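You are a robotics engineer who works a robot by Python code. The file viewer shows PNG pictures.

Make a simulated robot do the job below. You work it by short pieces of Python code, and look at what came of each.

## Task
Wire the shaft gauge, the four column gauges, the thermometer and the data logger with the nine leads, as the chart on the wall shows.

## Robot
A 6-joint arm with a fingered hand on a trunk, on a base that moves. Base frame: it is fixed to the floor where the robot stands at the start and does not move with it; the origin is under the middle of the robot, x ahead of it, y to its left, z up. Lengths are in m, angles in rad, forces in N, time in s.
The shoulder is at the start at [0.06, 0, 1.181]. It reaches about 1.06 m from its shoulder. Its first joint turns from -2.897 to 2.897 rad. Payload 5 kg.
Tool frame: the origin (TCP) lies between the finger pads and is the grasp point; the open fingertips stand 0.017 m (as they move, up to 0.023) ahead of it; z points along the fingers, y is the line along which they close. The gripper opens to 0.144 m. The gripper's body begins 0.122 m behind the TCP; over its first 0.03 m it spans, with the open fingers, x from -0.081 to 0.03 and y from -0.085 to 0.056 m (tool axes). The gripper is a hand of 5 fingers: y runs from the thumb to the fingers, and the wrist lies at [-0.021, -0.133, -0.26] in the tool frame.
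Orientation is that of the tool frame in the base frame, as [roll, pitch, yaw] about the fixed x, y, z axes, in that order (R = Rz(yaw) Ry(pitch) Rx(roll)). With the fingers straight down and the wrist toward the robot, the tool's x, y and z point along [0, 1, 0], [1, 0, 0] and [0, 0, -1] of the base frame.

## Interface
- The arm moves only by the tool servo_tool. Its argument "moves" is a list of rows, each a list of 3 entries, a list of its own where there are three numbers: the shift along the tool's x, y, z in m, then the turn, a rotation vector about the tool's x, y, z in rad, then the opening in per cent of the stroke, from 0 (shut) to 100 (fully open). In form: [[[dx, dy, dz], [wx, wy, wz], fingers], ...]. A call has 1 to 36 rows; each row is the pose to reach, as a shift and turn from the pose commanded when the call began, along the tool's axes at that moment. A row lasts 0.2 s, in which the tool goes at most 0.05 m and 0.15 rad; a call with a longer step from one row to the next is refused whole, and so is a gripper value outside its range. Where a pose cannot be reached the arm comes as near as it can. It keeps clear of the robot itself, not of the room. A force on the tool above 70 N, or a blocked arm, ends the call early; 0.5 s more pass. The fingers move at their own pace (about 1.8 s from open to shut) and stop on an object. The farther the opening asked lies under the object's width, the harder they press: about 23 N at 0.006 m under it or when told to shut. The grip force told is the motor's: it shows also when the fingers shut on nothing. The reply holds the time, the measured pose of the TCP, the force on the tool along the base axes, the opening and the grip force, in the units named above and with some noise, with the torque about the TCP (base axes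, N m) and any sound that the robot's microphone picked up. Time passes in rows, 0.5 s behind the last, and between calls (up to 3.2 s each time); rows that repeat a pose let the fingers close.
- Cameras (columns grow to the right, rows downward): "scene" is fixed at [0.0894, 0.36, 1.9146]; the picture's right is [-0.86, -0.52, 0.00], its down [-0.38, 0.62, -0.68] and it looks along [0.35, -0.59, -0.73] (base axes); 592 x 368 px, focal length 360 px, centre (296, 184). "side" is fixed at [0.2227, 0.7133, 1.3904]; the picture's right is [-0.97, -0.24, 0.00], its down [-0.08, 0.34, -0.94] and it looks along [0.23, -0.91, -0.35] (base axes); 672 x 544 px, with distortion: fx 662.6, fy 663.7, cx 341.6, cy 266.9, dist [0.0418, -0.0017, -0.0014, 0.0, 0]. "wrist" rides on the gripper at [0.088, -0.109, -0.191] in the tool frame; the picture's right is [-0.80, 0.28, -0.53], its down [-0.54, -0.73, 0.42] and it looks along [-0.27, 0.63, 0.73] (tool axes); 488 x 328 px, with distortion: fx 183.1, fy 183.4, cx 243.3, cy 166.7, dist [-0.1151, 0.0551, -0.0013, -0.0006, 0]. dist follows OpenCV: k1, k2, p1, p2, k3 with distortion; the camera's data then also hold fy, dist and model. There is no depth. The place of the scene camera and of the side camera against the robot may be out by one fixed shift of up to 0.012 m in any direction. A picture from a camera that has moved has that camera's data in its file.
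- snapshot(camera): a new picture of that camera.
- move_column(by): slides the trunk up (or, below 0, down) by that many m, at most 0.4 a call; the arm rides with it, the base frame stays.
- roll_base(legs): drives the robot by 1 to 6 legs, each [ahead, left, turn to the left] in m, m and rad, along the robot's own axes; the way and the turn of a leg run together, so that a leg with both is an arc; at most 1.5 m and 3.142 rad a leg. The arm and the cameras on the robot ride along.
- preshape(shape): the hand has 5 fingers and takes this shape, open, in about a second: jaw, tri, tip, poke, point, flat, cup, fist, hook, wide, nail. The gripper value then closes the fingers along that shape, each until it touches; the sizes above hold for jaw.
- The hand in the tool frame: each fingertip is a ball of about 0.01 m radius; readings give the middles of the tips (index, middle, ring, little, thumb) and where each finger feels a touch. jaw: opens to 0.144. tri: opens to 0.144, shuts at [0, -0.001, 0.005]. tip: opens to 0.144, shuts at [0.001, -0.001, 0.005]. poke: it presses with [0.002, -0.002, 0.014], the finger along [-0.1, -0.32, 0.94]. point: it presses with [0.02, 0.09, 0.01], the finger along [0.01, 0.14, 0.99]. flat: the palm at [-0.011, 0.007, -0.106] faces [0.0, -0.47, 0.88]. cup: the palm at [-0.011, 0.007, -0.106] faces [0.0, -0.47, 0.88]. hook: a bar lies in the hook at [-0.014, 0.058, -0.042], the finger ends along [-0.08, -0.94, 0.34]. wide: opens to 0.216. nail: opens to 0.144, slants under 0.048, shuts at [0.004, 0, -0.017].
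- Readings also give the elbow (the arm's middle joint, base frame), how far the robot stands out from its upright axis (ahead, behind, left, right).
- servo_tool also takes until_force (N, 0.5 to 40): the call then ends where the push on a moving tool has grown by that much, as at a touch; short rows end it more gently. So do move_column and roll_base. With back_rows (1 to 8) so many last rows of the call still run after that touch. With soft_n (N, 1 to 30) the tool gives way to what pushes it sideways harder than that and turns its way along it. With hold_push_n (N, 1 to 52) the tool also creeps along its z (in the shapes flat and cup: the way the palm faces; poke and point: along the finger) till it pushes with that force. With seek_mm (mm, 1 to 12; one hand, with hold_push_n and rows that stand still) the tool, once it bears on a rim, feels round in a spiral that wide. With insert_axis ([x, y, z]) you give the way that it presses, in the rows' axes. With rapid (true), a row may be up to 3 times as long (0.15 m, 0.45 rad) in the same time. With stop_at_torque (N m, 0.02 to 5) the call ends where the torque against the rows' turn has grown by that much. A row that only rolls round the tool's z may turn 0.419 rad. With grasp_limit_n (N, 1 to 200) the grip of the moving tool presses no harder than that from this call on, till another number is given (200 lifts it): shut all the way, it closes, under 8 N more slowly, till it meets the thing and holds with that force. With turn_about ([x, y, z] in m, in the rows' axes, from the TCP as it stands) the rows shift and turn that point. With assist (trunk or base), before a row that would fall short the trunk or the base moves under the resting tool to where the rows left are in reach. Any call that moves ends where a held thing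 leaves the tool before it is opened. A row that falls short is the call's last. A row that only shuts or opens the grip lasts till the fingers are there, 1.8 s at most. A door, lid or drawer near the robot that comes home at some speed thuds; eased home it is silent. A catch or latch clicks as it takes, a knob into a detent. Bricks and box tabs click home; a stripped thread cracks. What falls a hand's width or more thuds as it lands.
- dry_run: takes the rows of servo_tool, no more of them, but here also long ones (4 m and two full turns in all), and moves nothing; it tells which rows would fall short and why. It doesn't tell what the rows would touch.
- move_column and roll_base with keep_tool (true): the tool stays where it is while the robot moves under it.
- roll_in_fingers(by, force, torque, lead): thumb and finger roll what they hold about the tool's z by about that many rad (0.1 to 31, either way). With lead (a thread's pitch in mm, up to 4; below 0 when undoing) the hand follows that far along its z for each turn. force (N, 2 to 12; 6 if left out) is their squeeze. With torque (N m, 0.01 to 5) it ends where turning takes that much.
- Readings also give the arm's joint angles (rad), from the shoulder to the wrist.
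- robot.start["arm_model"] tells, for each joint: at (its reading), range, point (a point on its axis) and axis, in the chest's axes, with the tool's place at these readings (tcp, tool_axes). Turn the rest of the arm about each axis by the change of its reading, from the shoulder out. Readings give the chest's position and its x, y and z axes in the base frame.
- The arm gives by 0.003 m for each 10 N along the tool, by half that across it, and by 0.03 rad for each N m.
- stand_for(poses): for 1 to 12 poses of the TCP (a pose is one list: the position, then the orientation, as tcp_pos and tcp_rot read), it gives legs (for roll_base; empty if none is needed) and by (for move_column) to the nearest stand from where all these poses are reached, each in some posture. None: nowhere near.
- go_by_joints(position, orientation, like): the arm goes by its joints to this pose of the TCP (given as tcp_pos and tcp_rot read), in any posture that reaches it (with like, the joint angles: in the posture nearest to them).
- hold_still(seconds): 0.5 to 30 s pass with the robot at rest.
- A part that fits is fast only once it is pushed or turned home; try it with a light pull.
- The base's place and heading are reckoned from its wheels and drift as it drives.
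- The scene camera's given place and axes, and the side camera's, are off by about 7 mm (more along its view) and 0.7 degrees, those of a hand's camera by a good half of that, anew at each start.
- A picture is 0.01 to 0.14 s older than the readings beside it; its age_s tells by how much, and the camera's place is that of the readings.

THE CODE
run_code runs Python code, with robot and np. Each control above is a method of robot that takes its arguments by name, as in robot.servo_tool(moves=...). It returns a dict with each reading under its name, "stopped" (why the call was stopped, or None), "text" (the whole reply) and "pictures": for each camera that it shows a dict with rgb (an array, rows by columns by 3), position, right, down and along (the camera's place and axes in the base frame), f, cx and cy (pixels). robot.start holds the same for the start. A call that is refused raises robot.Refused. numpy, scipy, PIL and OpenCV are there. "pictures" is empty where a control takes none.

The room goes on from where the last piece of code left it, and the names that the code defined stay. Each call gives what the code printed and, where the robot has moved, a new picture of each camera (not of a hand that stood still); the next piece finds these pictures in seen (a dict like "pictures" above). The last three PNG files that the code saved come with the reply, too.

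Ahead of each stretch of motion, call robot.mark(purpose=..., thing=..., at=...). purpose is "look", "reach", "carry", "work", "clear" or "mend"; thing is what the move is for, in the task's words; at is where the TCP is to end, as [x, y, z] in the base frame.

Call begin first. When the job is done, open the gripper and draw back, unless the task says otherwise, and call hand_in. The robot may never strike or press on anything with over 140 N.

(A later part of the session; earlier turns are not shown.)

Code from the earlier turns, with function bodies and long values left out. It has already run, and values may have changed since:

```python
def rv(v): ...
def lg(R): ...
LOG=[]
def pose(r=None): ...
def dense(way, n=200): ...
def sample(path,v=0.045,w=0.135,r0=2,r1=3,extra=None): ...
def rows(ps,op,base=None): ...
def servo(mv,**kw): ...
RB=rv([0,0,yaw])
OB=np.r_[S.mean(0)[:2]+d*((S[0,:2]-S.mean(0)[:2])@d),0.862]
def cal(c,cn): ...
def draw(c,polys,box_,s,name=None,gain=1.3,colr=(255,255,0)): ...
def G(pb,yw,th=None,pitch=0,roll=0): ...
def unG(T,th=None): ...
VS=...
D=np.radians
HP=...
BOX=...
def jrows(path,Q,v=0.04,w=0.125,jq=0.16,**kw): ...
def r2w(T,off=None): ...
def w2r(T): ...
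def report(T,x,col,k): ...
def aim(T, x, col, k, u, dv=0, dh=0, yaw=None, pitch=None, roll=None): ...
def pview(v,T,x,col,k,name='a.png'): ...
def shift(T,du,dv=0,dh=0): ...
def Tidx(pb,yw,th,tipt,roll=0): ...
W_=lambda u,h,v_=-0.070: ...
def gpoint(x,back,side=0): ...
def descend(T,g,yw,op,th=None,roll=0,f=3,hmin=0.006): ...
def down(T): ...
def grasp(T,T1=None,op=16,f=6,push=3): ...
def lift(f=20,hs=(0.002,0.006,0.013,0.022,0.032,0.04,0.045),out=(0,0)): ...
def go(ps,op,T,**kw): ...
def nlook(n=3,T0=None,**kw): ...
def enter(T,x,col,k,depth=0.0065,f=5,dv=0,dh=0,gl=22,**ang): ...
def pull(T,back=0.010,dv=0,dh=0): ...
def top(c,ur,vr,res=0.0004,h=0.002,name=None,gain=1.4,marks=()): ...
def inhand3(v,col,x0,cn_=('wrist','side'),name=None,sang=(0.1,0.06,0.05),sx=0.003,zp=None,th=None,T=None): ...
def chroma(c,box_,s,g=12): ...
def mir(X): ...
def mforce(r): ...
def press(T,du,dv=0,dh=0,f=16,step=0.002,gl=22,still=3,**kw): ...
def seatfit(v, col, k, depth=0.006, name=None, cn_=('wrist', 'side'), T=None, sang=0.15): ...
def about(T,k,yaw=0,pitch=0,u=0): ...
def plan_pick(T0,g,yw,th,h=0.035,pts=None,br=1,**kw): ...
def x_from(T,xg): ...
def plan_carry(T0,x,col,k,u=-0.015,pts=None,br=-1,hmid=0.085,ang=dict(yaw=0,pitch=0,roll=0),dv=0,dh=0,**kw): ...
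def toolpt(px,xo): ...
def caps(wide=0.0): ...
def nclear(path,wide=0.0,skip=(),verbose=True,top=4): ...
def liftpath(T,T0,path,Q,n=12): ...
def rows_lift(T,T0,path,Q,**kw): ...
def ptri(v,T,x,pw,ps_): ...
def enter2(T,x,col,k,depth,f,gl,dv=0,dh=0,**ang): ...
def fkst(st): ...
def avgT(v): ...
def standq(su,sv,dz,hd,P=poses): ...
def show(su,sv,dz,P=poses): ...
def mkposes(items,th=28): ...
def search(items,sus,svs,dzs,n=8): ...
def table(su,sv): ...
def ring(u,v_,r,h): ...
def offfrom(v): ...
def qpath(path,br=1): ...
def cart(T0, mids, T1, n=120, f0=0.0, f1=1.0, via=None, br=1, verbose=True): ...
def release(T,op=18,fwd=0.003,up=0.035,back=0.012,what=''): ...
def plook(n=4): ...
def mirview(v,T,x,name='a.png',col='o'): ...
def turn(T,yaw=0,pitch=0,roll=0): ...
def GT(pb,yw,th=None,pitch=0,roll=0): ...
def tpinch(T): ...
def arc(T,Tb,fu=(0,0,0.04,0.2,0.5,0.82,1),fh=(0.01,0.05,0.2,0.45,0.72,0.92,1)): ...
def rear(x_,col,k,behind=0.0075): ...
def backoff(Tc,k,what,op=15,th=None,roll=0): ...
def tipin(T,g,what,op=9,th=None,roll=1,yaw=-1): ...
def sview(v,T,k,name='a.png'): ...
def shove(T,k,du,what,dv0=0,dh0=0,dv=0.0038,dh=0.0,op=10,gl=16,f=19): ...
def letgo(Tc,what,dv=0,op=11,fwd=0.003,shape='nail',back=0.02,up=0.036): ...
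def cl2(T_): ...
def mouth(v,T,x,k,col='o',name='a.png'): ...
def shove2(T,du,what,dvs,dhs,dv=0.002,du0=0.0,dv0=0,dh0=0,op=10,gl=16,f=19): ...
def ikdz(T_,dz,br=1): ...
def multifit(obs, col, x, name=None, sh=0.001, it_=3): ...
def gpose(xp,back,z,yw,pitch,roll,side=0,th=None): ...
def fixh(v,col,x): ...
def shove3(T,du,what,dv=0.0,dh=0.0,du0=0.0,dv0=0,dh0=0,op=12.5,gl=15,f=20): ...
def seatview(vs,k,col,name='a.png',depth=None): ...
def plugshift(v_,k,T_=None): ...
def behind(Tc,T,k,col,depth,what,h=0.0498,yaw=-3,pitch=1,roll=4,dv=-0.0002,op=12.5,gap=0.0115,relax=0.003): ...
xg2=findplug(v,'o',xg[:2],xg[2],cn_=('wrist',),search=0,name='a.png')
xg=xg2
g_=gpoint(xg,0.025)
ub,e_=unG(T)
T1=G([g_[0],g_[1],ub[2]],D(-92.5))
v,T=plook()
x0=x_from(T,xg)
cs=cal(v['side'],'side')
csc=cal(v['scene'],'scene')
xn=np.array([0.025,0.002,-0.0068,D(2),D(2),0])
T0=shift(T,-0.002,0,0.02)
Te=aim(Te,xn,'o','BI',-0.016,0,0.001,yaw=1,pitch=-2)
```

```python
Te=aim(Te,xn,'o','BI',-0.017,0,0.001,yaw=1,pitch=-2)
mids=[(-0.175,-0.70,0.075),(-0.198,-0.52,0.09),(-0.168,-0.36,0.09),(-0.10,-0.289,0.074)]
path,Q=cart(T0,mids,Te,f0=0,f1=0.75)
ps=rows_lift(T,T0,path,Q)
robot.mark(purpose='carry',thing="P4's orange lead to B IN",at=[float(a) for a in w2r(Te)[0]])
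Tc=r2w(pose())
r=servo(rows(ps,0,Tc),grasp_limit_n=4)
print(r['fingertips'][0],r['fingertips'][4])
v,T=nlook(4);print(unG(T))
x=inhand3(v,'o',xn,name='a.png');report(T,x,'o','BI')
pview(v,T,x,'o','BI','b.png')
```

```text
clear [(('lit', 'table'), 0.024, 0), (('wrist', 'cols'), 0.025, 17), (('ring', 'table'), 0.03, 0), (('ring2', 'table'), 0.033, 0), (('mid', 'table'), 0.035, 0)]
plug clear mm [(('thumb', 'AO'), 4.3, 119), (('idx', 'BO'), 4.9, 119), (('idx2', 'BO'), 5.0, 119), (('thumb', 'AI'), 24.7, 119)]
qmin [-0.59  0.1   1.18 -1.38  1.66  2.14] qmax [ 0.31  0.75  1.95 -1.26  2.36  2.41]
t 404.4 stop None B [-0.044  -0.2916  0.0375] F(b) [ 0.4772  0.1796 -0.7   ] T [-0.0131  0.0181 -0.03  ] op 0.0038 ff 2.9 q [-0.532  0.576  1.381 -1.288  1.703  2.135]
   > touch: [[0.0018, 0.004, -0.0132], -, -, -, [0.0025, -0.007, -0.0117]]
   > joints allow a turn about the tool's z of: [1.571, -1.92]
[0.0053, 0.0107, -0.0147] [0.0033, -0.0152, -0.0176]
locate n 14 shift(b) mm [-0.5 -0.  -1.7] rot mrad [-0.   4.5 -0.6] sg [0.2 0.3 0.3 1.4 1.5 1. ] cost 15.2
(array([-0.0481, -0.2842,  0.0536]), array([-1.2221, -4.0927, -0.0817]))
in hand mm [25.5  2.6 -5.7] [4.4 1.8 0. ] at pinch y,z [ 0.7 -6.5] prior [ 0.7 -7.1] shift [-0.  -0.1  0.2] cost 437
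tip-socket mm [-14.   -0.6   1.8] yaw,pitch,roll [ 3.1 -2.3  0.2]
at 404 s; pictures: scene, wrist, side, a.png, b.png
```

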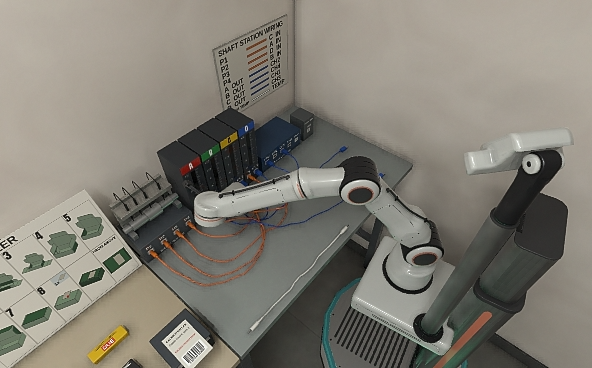

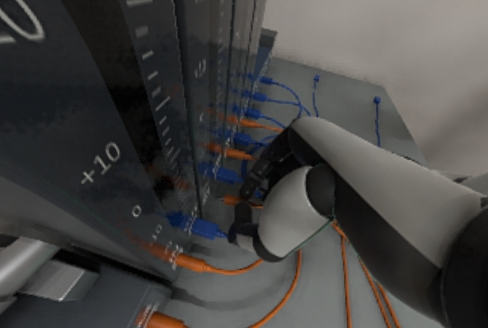

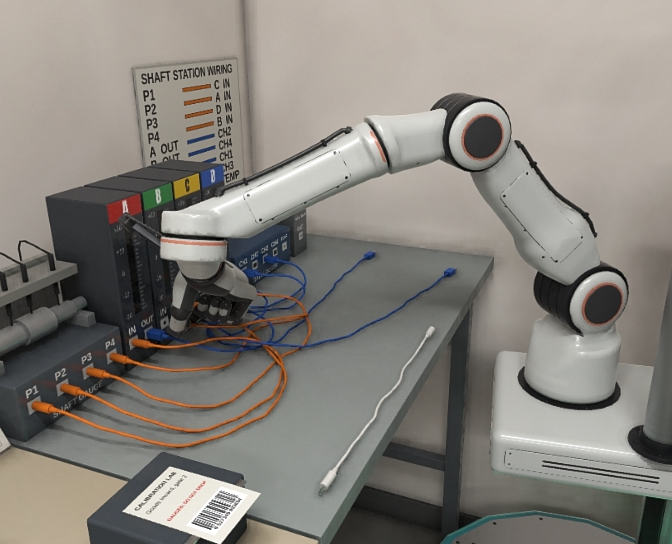

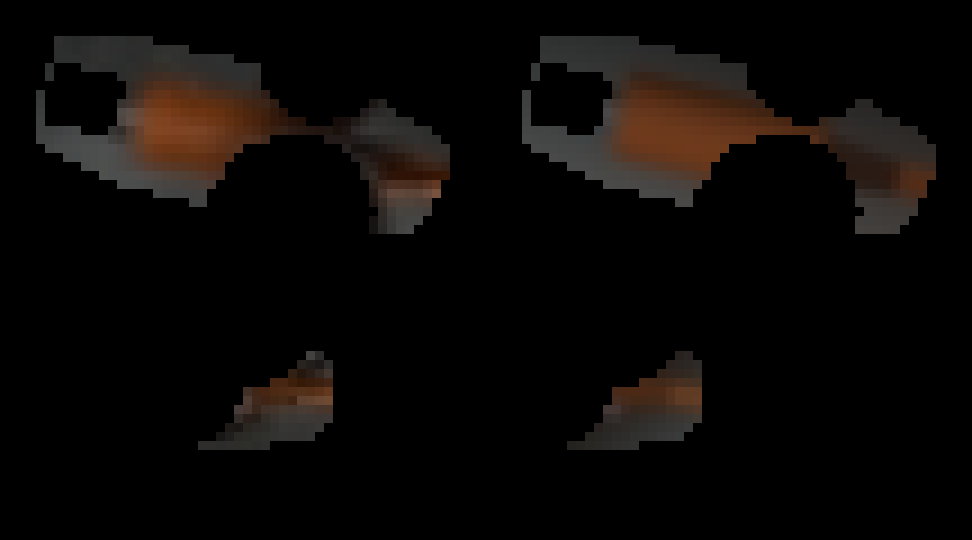

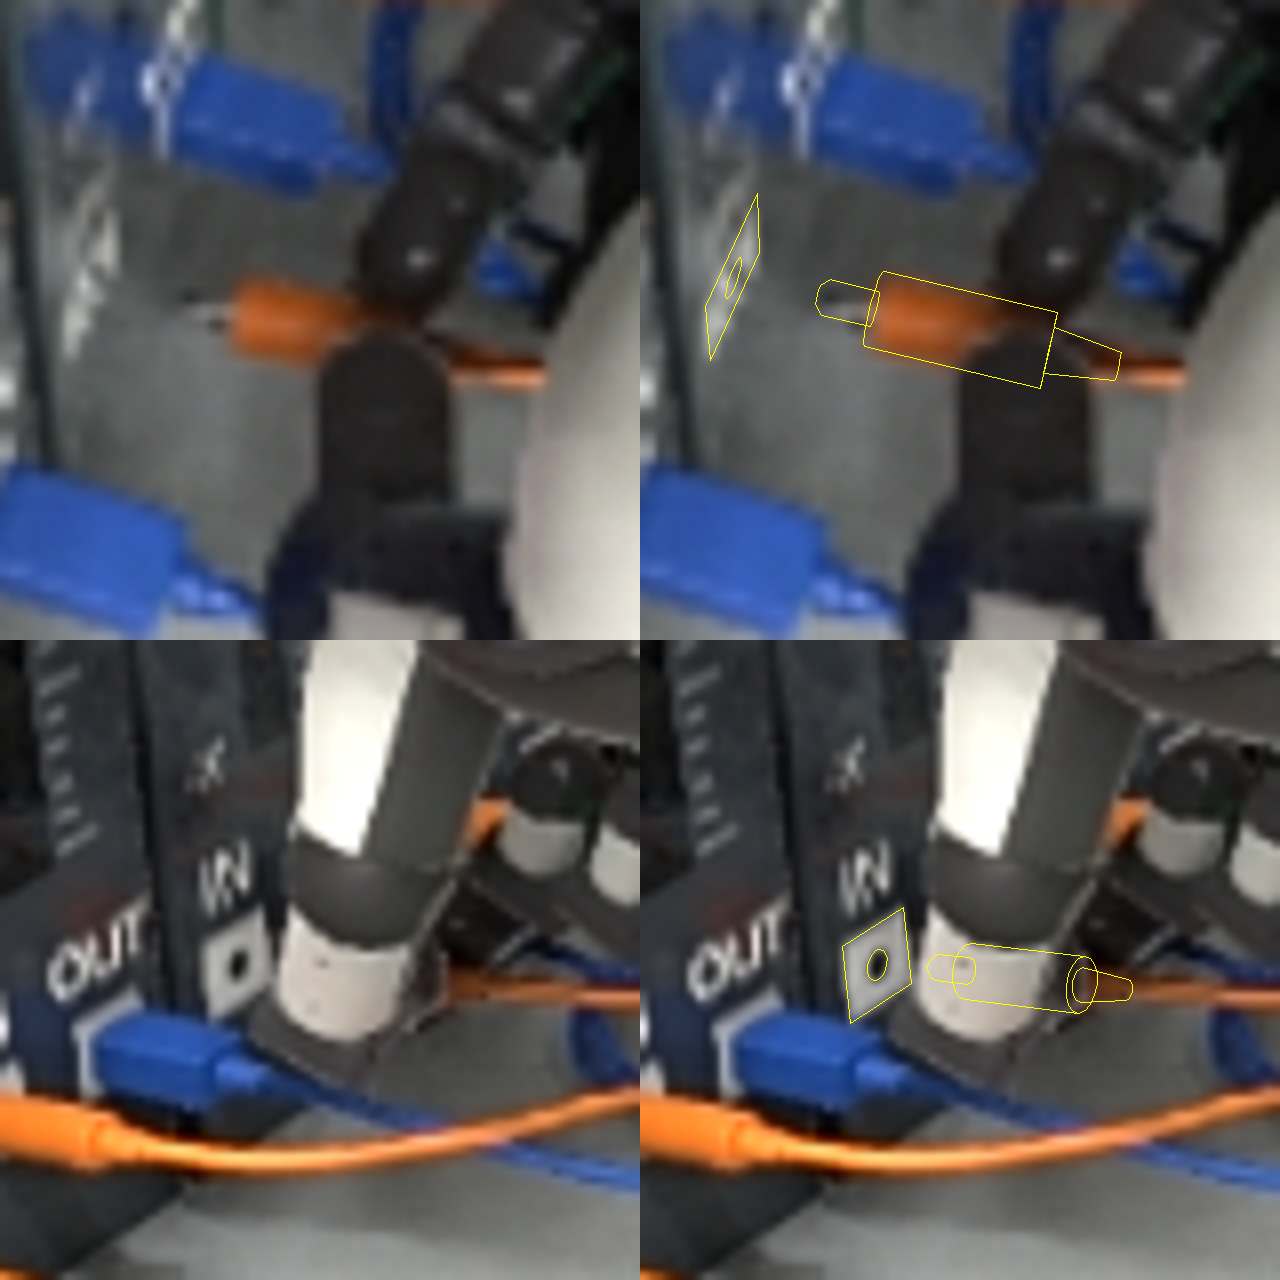

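```python
xc=x+np.array([0,0.0008,-0.0005,0,0,0])
for yw in (0,1,2.5,4):
  for pt in (-3,):
    for u in (-0.001,0.002,0.0045):
        Ta=aim(T,xc,'o','BI',u,yaw=yw,pitch=pt)
        print(yw,pt,u,unG(Ta)[0].round(4),unG(Ta)[1].round(1),cl2(Ta))
# what was done at the earlier IN sockets
for i,l in enumerate(LOG):
    if 255<l['time']<330:
        Tl=r2w(pose(l));a,b=unG(Tl)
        print(i,l['time'],a.round(4),b.round(1),(np.array(l['force'])@RB).round(1),l['opening'],l['finger_force'],l['shape'],(l['stopped'] or '')[:25], 'snap' if 'sound' in l['text'] or 'click' in l['text'] else '')
```

```text
0 -3 -0.001 [-0.0351 -0.2825  0.0528] [-4.4 -4.8 -0.1] [ 2.9  0.5 11.9]
0 -3 0.002 [-0.0321 -0.2825  0.0528] [-4.4 -4.8 -0.1] [ 0.8 -1.1  9.3]
0 -3 0.0045 [-0.0296 -0.2825  0.0528] [-4.4 -4.8 -0.1] [-0.5 -1.9  7.3]
1 -3 -0.001 [-0.0351 -0.2831  0.0528] [-3.4 -4.8 -0.1] [ 2.3  1.  13.5]
1 -3 0.002 [-0.0321 -0.2831  0.0528] [-3.4 -4.8 -0.1] [ 0.4 -0.7 10.8]
1 -3 0.0045 [-0.0296 -0.2831  0.0528] [-3.4 -4.8 -0.1] [-0.9 -1.6  8.7]
2.5 -3 -0.001 [-0.035  -0.284   0.0528] [-1.9 -4.8 -0.1] [ 1.5  1.7 15.9]
2.5 -3 0.002 [-0.032  -0.284   0.0528] [-1.9 -4.8 -0.1] [-0.3 -0.2 13.2]
2.5 -3 0.0045 [-0.0295 -0.284   0.0528] [-1.9 -4.8 -0.1] [-1.3 -1.3 10.9]
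4 -3 -0.001 [-0.0349 -0.2848  0.0528] [-0.4 -4.8 -0.1] [ 0.8  2.4 18.4]
4 -3 0.002 [-0.0319 -0.2848  0.0528] [-0.4 -4.8 -0.1] [-1.   0.5 15.6]
4 -3 0.0045 [-0.0294 -0.2848  0.0528] [-0.4 -4.8 -0.1] [-1.8 -0.8 13.3]
118 255.8 [-0.0515 -0.3627  0.0672] [-0.8 -1.8  0.7] [ 0.2 -0.5 -0.2] 0.0127 0.0 tip  
119 258.0 [-0.0499 -0.3628  0.061 ] [-0.9 -1.8  0.7] [-1.6  0.4 -0.4] 0.0 9.1 tip  
120 259.7 [-0.0456 -0.3595  0.0641] [-1.3 -1.8  0.8] [-12.5  -1.7   0.4] 0.0 15.7 tip  
121 261.0 [-0.0421 -0.3574  0.065 ] [-1.5 -1.9  1. ] [-12.5  -2.5  -2. ] 0.0 16.1 tip  
122 262.1 [-0.0438 -0.3578  0.0637] [-1.1 -1.5  0.8] [ 3.9 -1.6 -1.1] 0.0 16.1 tip  
123 264.0 [-0.065  -0.3612  0.1011] [-1.  -1.5  0.9] [-0.3 -1.4 -0.6] 0.0191 0.0 tip  
124 264.9 [-0.0649 -0.3608  0.1011] [-1.1 -1.5  0.8] [-0.4  0.4  0.2] 0.1382 0.0 nail  
125 268.9 [-0.242  -0.6515  0.0292] [-99.6  -1.6   0.2] [-0.4 -0.7 -0.9] 0.0184 0.1 nail  
126 271.3 [-0.2416 -0.65    0.0097] [-95.8  -1.6  -0.1] [-0.2 -0.1  0.7] 0.0196 0.1 nail stopped in row 9: the for 
127 272.8 [-0.2414 -0.6477  0.0092] [-95.8  -1.6  -0. ] [0.6 0.7 1.1] 0.0069 3.8 nail  
128 277.7 [-0.0502 -0.1998  0.0526] [-0.9 -3.  -0.3] [-0.5  0.2  0.3] 0.004 2.8 nail  
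129 279.7 [-0.034  -0.2014  0.0527] [-2.4 -4.2 -0.2] [-0.  -0.4  0.5] 0.004 2.5 nail stopped in row 6: the for 
130 281.0 [-0.0336 -0.2015  0.0524] [-2.3 -4.2 -0.2] [-1.8  1.9  2.2] 0.003 8.2 nail stopped in row 4: the for 
131 282.5 [-0.0296 -0.2012  0.0552] [-4.  -8.2 -0.3] [-7.3  1.4  1.4] 0.0039 9.5 nail  
132 284.0 [-0.0251 -0.2014  0.0537] [-4.2 -8.1 -0.3] [-8.   0.7  3. ] 0.0024 17.9 nail  
133 285.9 [-0.0603 -0.2018  0.0916] [-0.6 -1.4  0.2] [-0.5  0.1 -0.6] 0.0226 0.0 nail  
134 286.8 [-0.0614 -0.2019  0.0909] [-0.5 -1.5  0.2] [0.3 0.4 0.8] 0.1339 0.1 tip  
135 289.8 [-0.051  -0.2026  0.0637] [-1.  -1.6  0.8] [0.4 0.6 0.3] 0.0155 0.0 tip  
136 292.7 [-0.0432 -0.1984  0.064 ] [-1.5 -2.   0.9] [-12.7  -2.5  -0.4] 0.0001 15.9 tip  
137 293.8 [-0.0459 -0.2023  0.0641] [-1.2 -1.4  0.8] [6.9 0.6 0.4] 0.0 16.8 tip  
138 295.5 [-0.0662 -0.2031  0.1001] [-1.1 -1.6  0.8] [ 0.2 -0.8  0.3] 0.0141 0.1 tip  
139 296.4 [-0.0655 -0.2019  0.0991] [-1.1 -1.6  0.7] [ 0.3 -0.4 -0.2] 0.1337 0.1 nail  
140 301.9 [-0.2119 -0.7095  0.0297] [-95.4  -1.7  -0.2] [-0.3 -1.2 -0.7] 0.0198 0.1 nail  
141 304.4 [-0.2128 -0.7051  0.0111] [-88.5  -1.6   0.2] [-0.2  1.1  1. ] 0.0185 0.1 nail stopped in row 10: the fo 
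142 306.2 [-0.2128 -0.7086  0.0102] [-88.5  -1.6   0.2] [-0.7  0.3  2.4] 0.0064 2.9 nail  
143 311.3 [-0.0483 -0.4395  0.0506] [-0.1 -2.8  0.1] [-1.1  0.5  0.4] 0.0043 3.0 nail  
144 312.9 [-0.0363 -0.4449  0.0519] [ 1.3 -7.1 -1. ] [-0.  -0.5 -0.5] 0.0044 2.9 nail stopped in row 5: the for 
145 314.5 [-0.033  -0.4436  0.0551] [ 1.2 -7.  -1.2] [-3.3  0.1  2.6] 0.0034 5.6 nail  
146 315.9 [-0.0288 -0.4425  0.0533] [ 1.2 -7.  -1.2] [-6.1  1.3  1.9] 0.0036 11.3 nail  
147 317.6 [-0.0266 -0.4427  0.0542] [ 1.3 -3.3 -1.1] [-12.   -0.    2.3] 0.0019 17.1 nail  
148 319.5 [-0.0617 -0.4415  0.0937] [-0.7 -1.4  0. ] [ 0.7 -0.5  0.7] 0.0224 0.0 nail  
149 320.4 [-0.0622 -0.4411  0.0939] [-0.7 -1.4  0. ] [-0.  -0.5 -1. ] 0.1315 0.1 tip  
150 323.3 [-0.0501 -0.4454  0.0633] [-0.3 -1.3 -1.1] [-0.2 -1.7 -0.4] 0.0156 0.1 tip  
151 326.1 [-0.0432 -0.4388  0.0651] [-0.7 -1.6 -1. ] [-14.   -3.1  -0.9] 0.0 16.3 tip  
152 327.1 [-0.0455 -0.4403  0.0642] [-0.3 -1.2 -1.1] [ 3.3 -1.   0.1] 0.0 15.5 tip  
153 328.9 [-0.0654 -0.4403  0.101 ] [-0.3 -1.2 -1.1] [ 0.3 -0.5 -0.1] 0.0152 0.1 tip  
154 329.8 [-0.0653 -0.4403  0.1008] [-0.3 -1.2 -1.1] [0.9 0.5 0.1] 0.1316 0.1 nail
at 404 s; pictures: none, as the robot has not moved
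```

```python
Ta=aim(T,xc,'o','BI',-0.0022,0,0.0002,yaw=2,pitch=-3)
robot.mark(purpose='carry',thing="P4's orange lead into B IN",at=[float(a) for a in w2r(aim(T,xc,'o','BI',0.0045,yaw=2,pitch=-3))[0]])
ps=sample(dense([T,Ta]),v=0.005,w=0.03,r0=0,r1=1)
r=servo(rows(ps,0,T),until_force=3,grasp_limit_n=4);Tc=Ta
print(r['fingertips'][0],r['fingertips'][4])
v,T=nlook(4);print(unG(T))
x=inhand3(v,'o',x,name='a.png');xc=x+np.array([0,0.0008,-0.0005,0,0,0]);report(T,xc,'o','BI')
mouth(v,T,xc,'BI','o','b.png')
```

```text
t 405.5 stop None B [-0.0346 -0.2912  0.036 ] F(b) [0.5936 0.7054 0.4   ] T [0.0099 0.0016 0.01  ] op 0.0038 ff 3.1 q [-0.52   0.616  1.318 -1.293  1.735  2.101]
   > touch: [[0.0018, 0.0046, -0.0119], -, -, -, [0.0018, -0.0075, -0.0127]]
   > joints allow a turn about the tool's z of: [1.571, -2.094]
[0.0053, 0.0107, -0.0147] [0.0033, -0.0152, -0.0176]
locate n 8 shift(b) mm [-0.6 -0.3 -0.3] rot mrad [-1.8  3.1 -1.4] sg [0.2 0.4 0.5 1.5 2.1 1.8] cost 7.6
(array([-0.0371, -0.2838,  0.0525]), array([-2.2248, -4.5334, -0.3203]))
in hand mm [25.2  2.5 -6.1] [4.3 1.4 0. ] at pinch y,z [ 0.6 -6.7] prior [ 0.7 -7. ] shift [-0.  -0.1  0.1] cost 495
tip-socket mm [-3.3 -0.2 -0.5] yaw,pitch,roll [ 2.1 -3.1  0. ]
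at 405 s; pictures: scene, wrist, side, a.png, b.png
```

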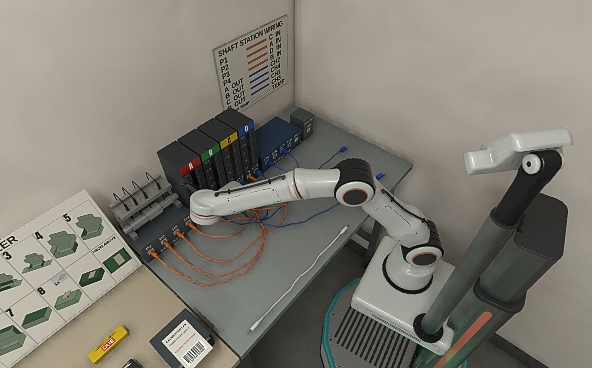

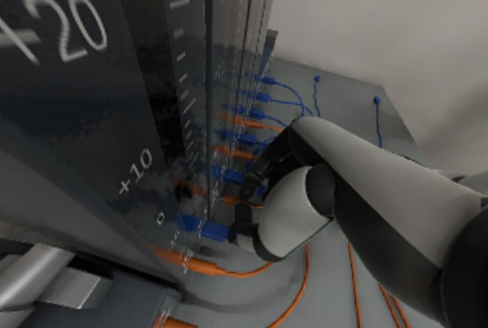

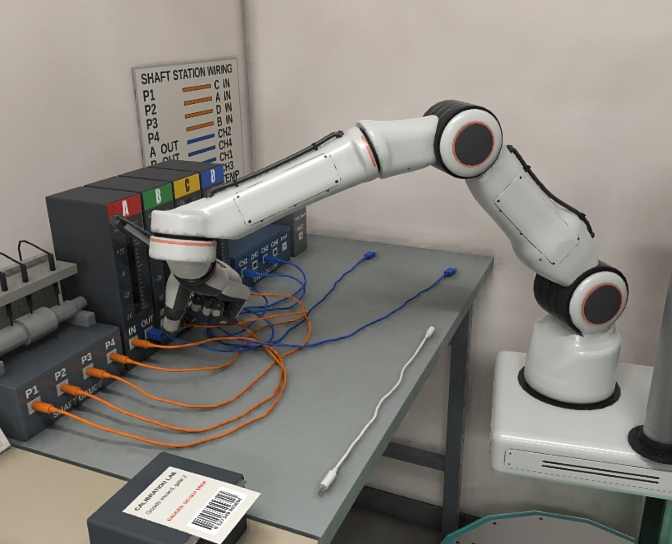

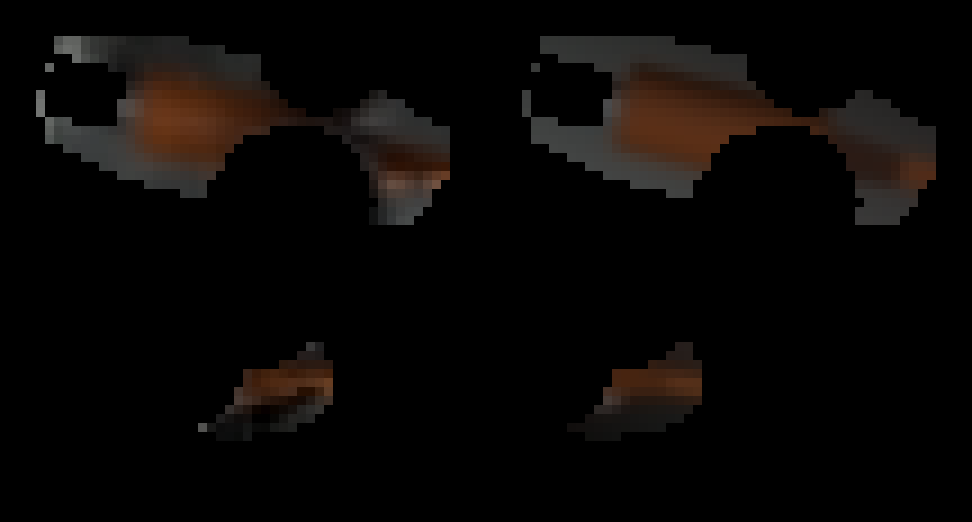

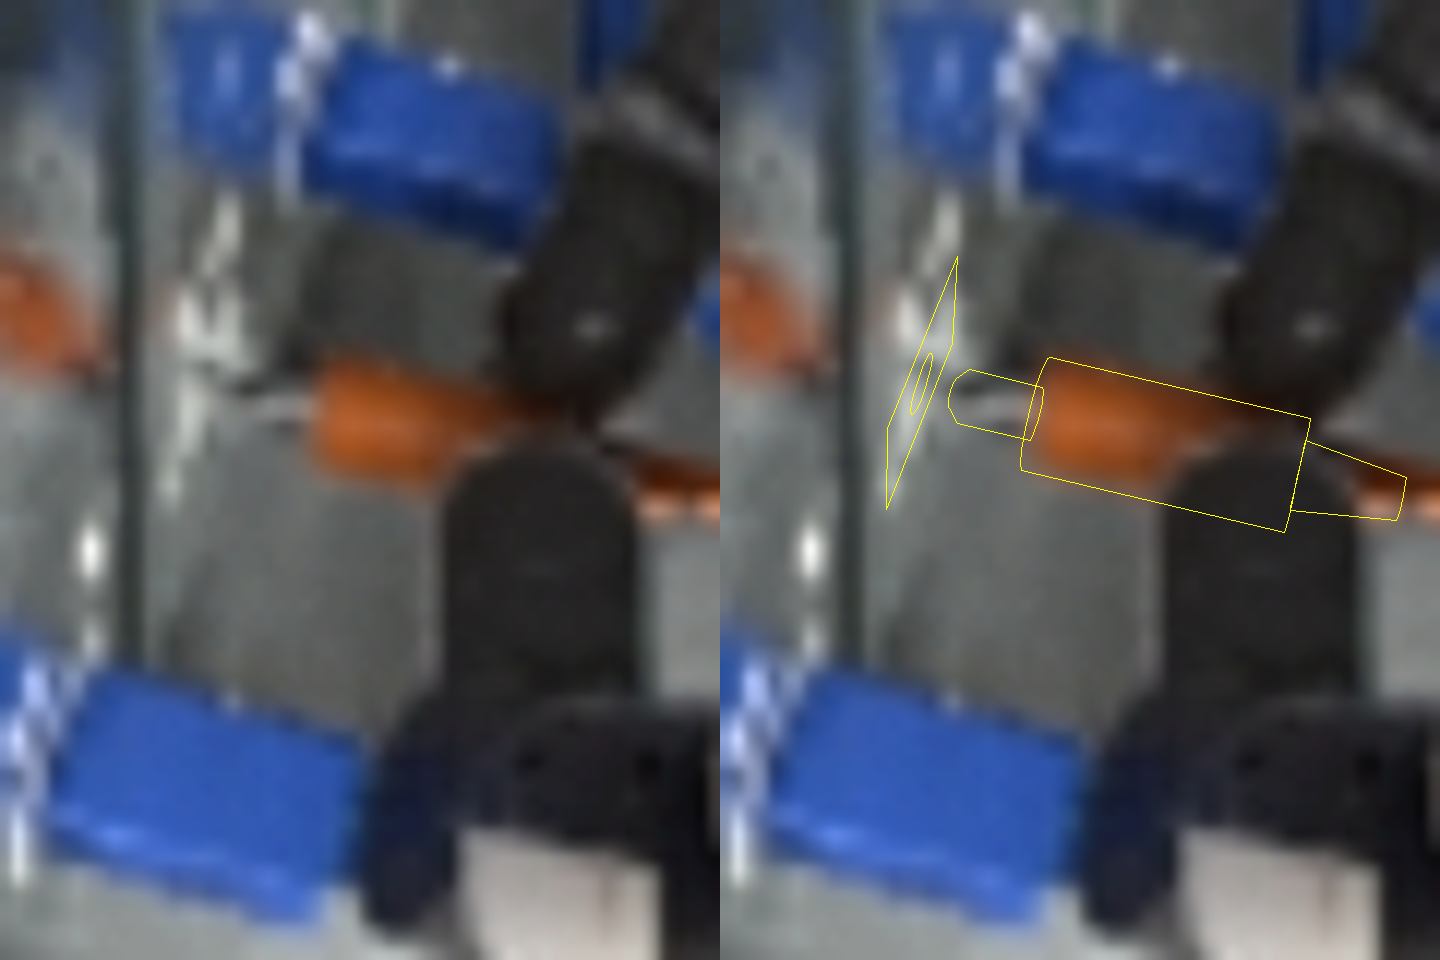

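```python
ps=[shift(T,0.0015,0.0001,0.0007),shift(T,0.003,0.0002,0.0008),shift(T,0.0045,0.0002,0.001),shift(T,0.006,0.0002,0.0013),shift(T,0.0072,0.0002,0.0016)]
ps+=[ps[-1]]*2
r=servo(rows(ps,0,T),until_force=6,grasp_limit_n=6);Tc=ps[-1]
print(r['fingertips'][0],r['fingertips'][4],mforce(r))
v,T=nlook(4);print(unG(T),unG(Tc))
x=inhand3(v,'o',x,name='a.png');xc=x+np.array([0,0.0008,-0.0005,0,0,0]);report(T,xc,'o','BI')
xs=seatfit(v,'o','BI',0.002,cn_=('wrist',))
mouth(v,T,xc,'BI','o','b.png')
```

```text
t 407.4 stop None B [-0.0292 -0.2904  0.0371] F(b) [-2.8764  0.2374 -0.1   ] T [-0.0296 -0.0049 -0.01  ] op 0.0039 ff 6.1 q [-0.515  0.632  1.29  -1.299  1.742  2.087]
   > mean force: [-2.39, 0.0, 0.64]
   > touch: [[0.0012, 0.0084, -0.0091], -, -, -, [0.0025, -0.0069, -0.0097]]
   > joints allow a turn about the tool's z of: [1.571, -2.094]
[0.0053, 0.0107, -0.0147] [0.0033, -0.0152, -0.0176] [-2.3585 -0.387   0.64  ]
locate n 5 shift(b) mm [ 0.6 -0.6  0.1] rot mrad [-1.2  0.9  0.2] sg [0.2 0.5 0.5 1.9 1.4 1.4] cost 3.6
(array([-0.0308, -0.2829,  0.0544]), array([-2.1484, -4.3827, -0.2855])) (array([-0.0299, -0.2836,  0.0541]), array([-2.2248, -4.5334, -0.3203]))
in hand mm [23.7  1.9 -7.1] [ 2.9  1.3 -0. ] at pinch y,z [ 0.7 -7.7] prior [ 0.7 -6.8] shift [-0.2  0.  -0.3] cost 532
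tip-socket mm [1.4 0.  0.5] yaw,pitch,roll [ 0.8 -3.1 -0.1]
seat depth mm 2.1 of 9.1 yaw,pitch [7.3 7.5] shifts [-0.  -0.4  0.2  0.   0.   0. ] cost 552
at 407 s; pictures: scene, wrist, side, a.png, b.png
```

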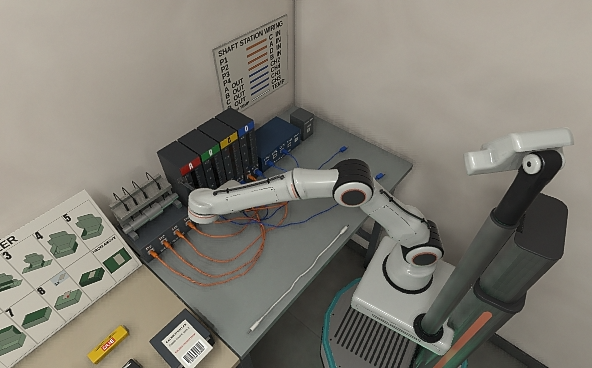

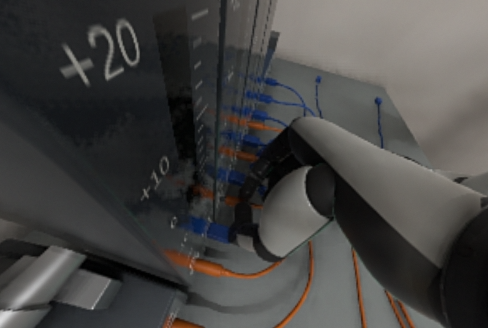

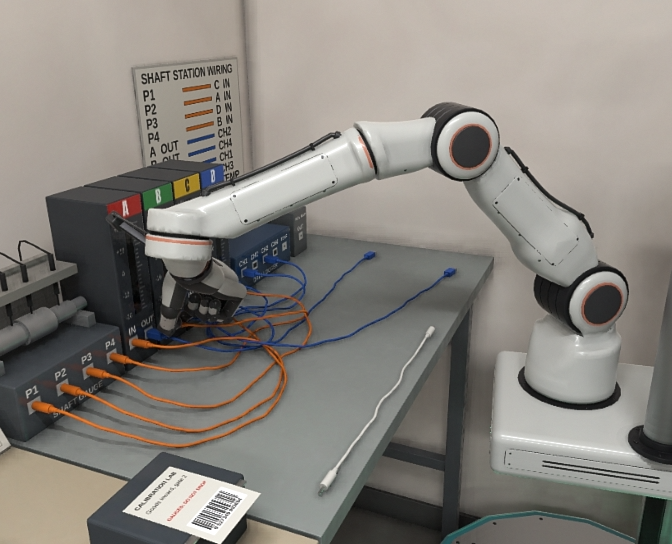

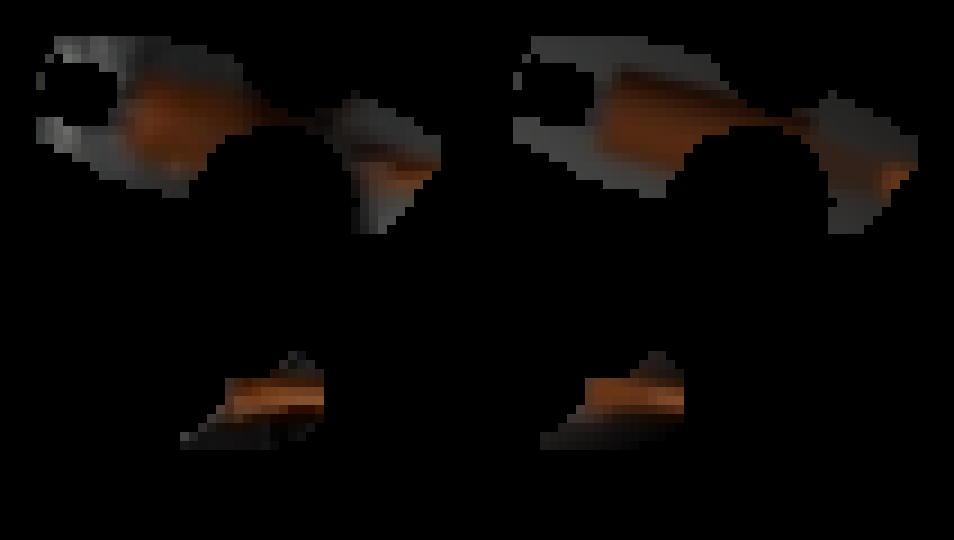

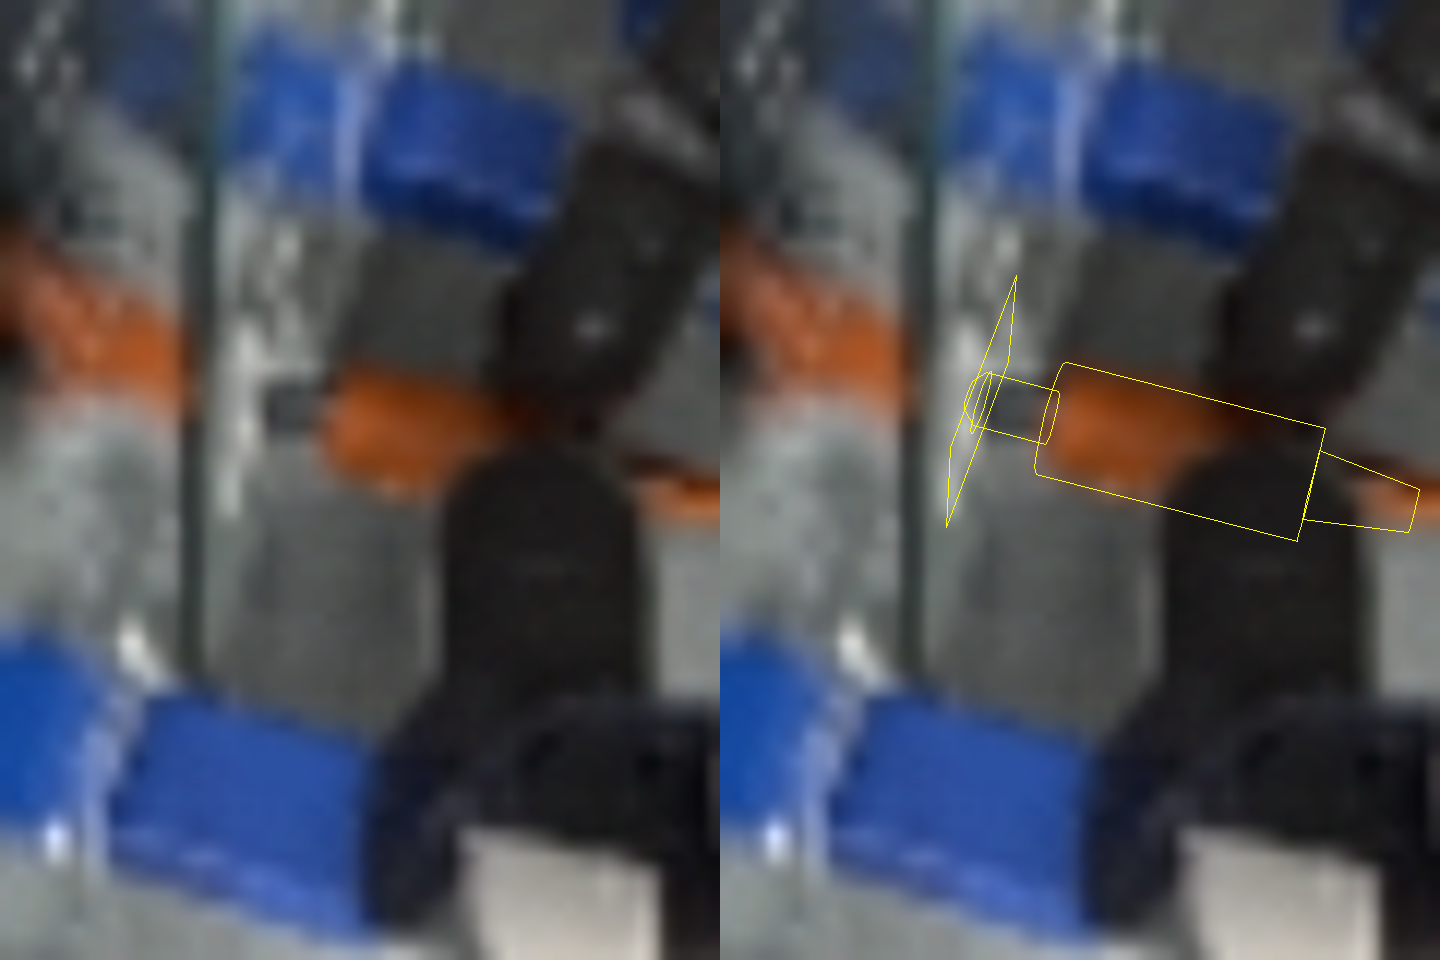

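```python
Tc=shift(T,0.0009,-0.0002,-0.0002)
T1=turn(shift(Tc,0.0055,0.0003,0.0002),pitch=1.5)
print(cl2(T1),unG(T1))
ps=[Tc]+[(Tc[0]+(T1[0]-Tc[0])*a,rv(a*lg(T1[1]@Tc[1].T))@Tc[1]) for a in (0.25,0.5,0.75,1,1,1)]
r=servo(rows(ps,0,Tc),until_force=9,grasp_limit_n=14);Tc=ps[-1]
print(r['fingertips'][0],r['fingertips'][4],mforce(r))
v,T=nlook(4);print(unG(T),unG(Tc))
x=inhand3(v,'o',x,name='a.png');xc=x+np.array([0,0.0008,-0.0005,0,0,0]);report(T,xc,'o','BI')
xs=seatfit(v,'o','BI',0.004,cn_=('wrist',))
mouth(v,T,xc,'BI','o','b.png')
```

```text
[ 0.3 -0.5 12.9] (array([-0.0244, -0.2828,  0.0544]), array([-2.1448, -2.8838, -0.2292]))
t 408.9 stop None B [-0.0242 -0.2896  0.0378] F(b) [-8.2036 -0.0286  2.4   ] T [-0.0676 -0.082   0.    ] op 0.003 ff 13.9 q [-0.515  0.635  1.288 -1.302  1.73   2.11 ]
   > mean force: [-8.81, 1.7, 1.82]
   > touch: [[0.0014, 0.0072, -0.0074], -, -, -, [0.0017, -0.0074, -0.0089]]
   > joints allow a turn about the tool's z of: [1.571, -2.094]
[0.0053, 0.0107, -0.0147] [0.0022, -0.0151, -0.018] [-8.969   0.2512  1.82  ]
locate n 6 shift(b) mm [-0.4 -1.  -0.9] rot mrad [-1.2  2.3 -0.2] sg [0.2 0.5 0.5 1.7 1.5 1.4] cost 4.6
(array([-0.0272, -0.2828,  0.0549]), array([-2.3751, -3.3365, -0.1877])) (array([-0.0244, -0.2828,  0.0544]), array([-2.1448, -2.8838, -0.2292]))
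in hand mm [22.   1.  -6.1] [ 1.4  0.  -0. ] at pinch y,z [ 0.5 -6.1] prior [ 0.6 -6.3] shift [-0. -0. -0.] cost 525
tip-socket mm [ 3.5 -1.   2.5] yaw,pitch,roll [-1.  -3.3 -0.1]
seat depth mm 4.5 of 9.1 yaw,pitch [5.3 3. ] shifts [-0.1 -1.5  0.4  0.   0.   0. ] cost 668
at 409 s; pictures: scene, wrist, side, a.png, b.png
```

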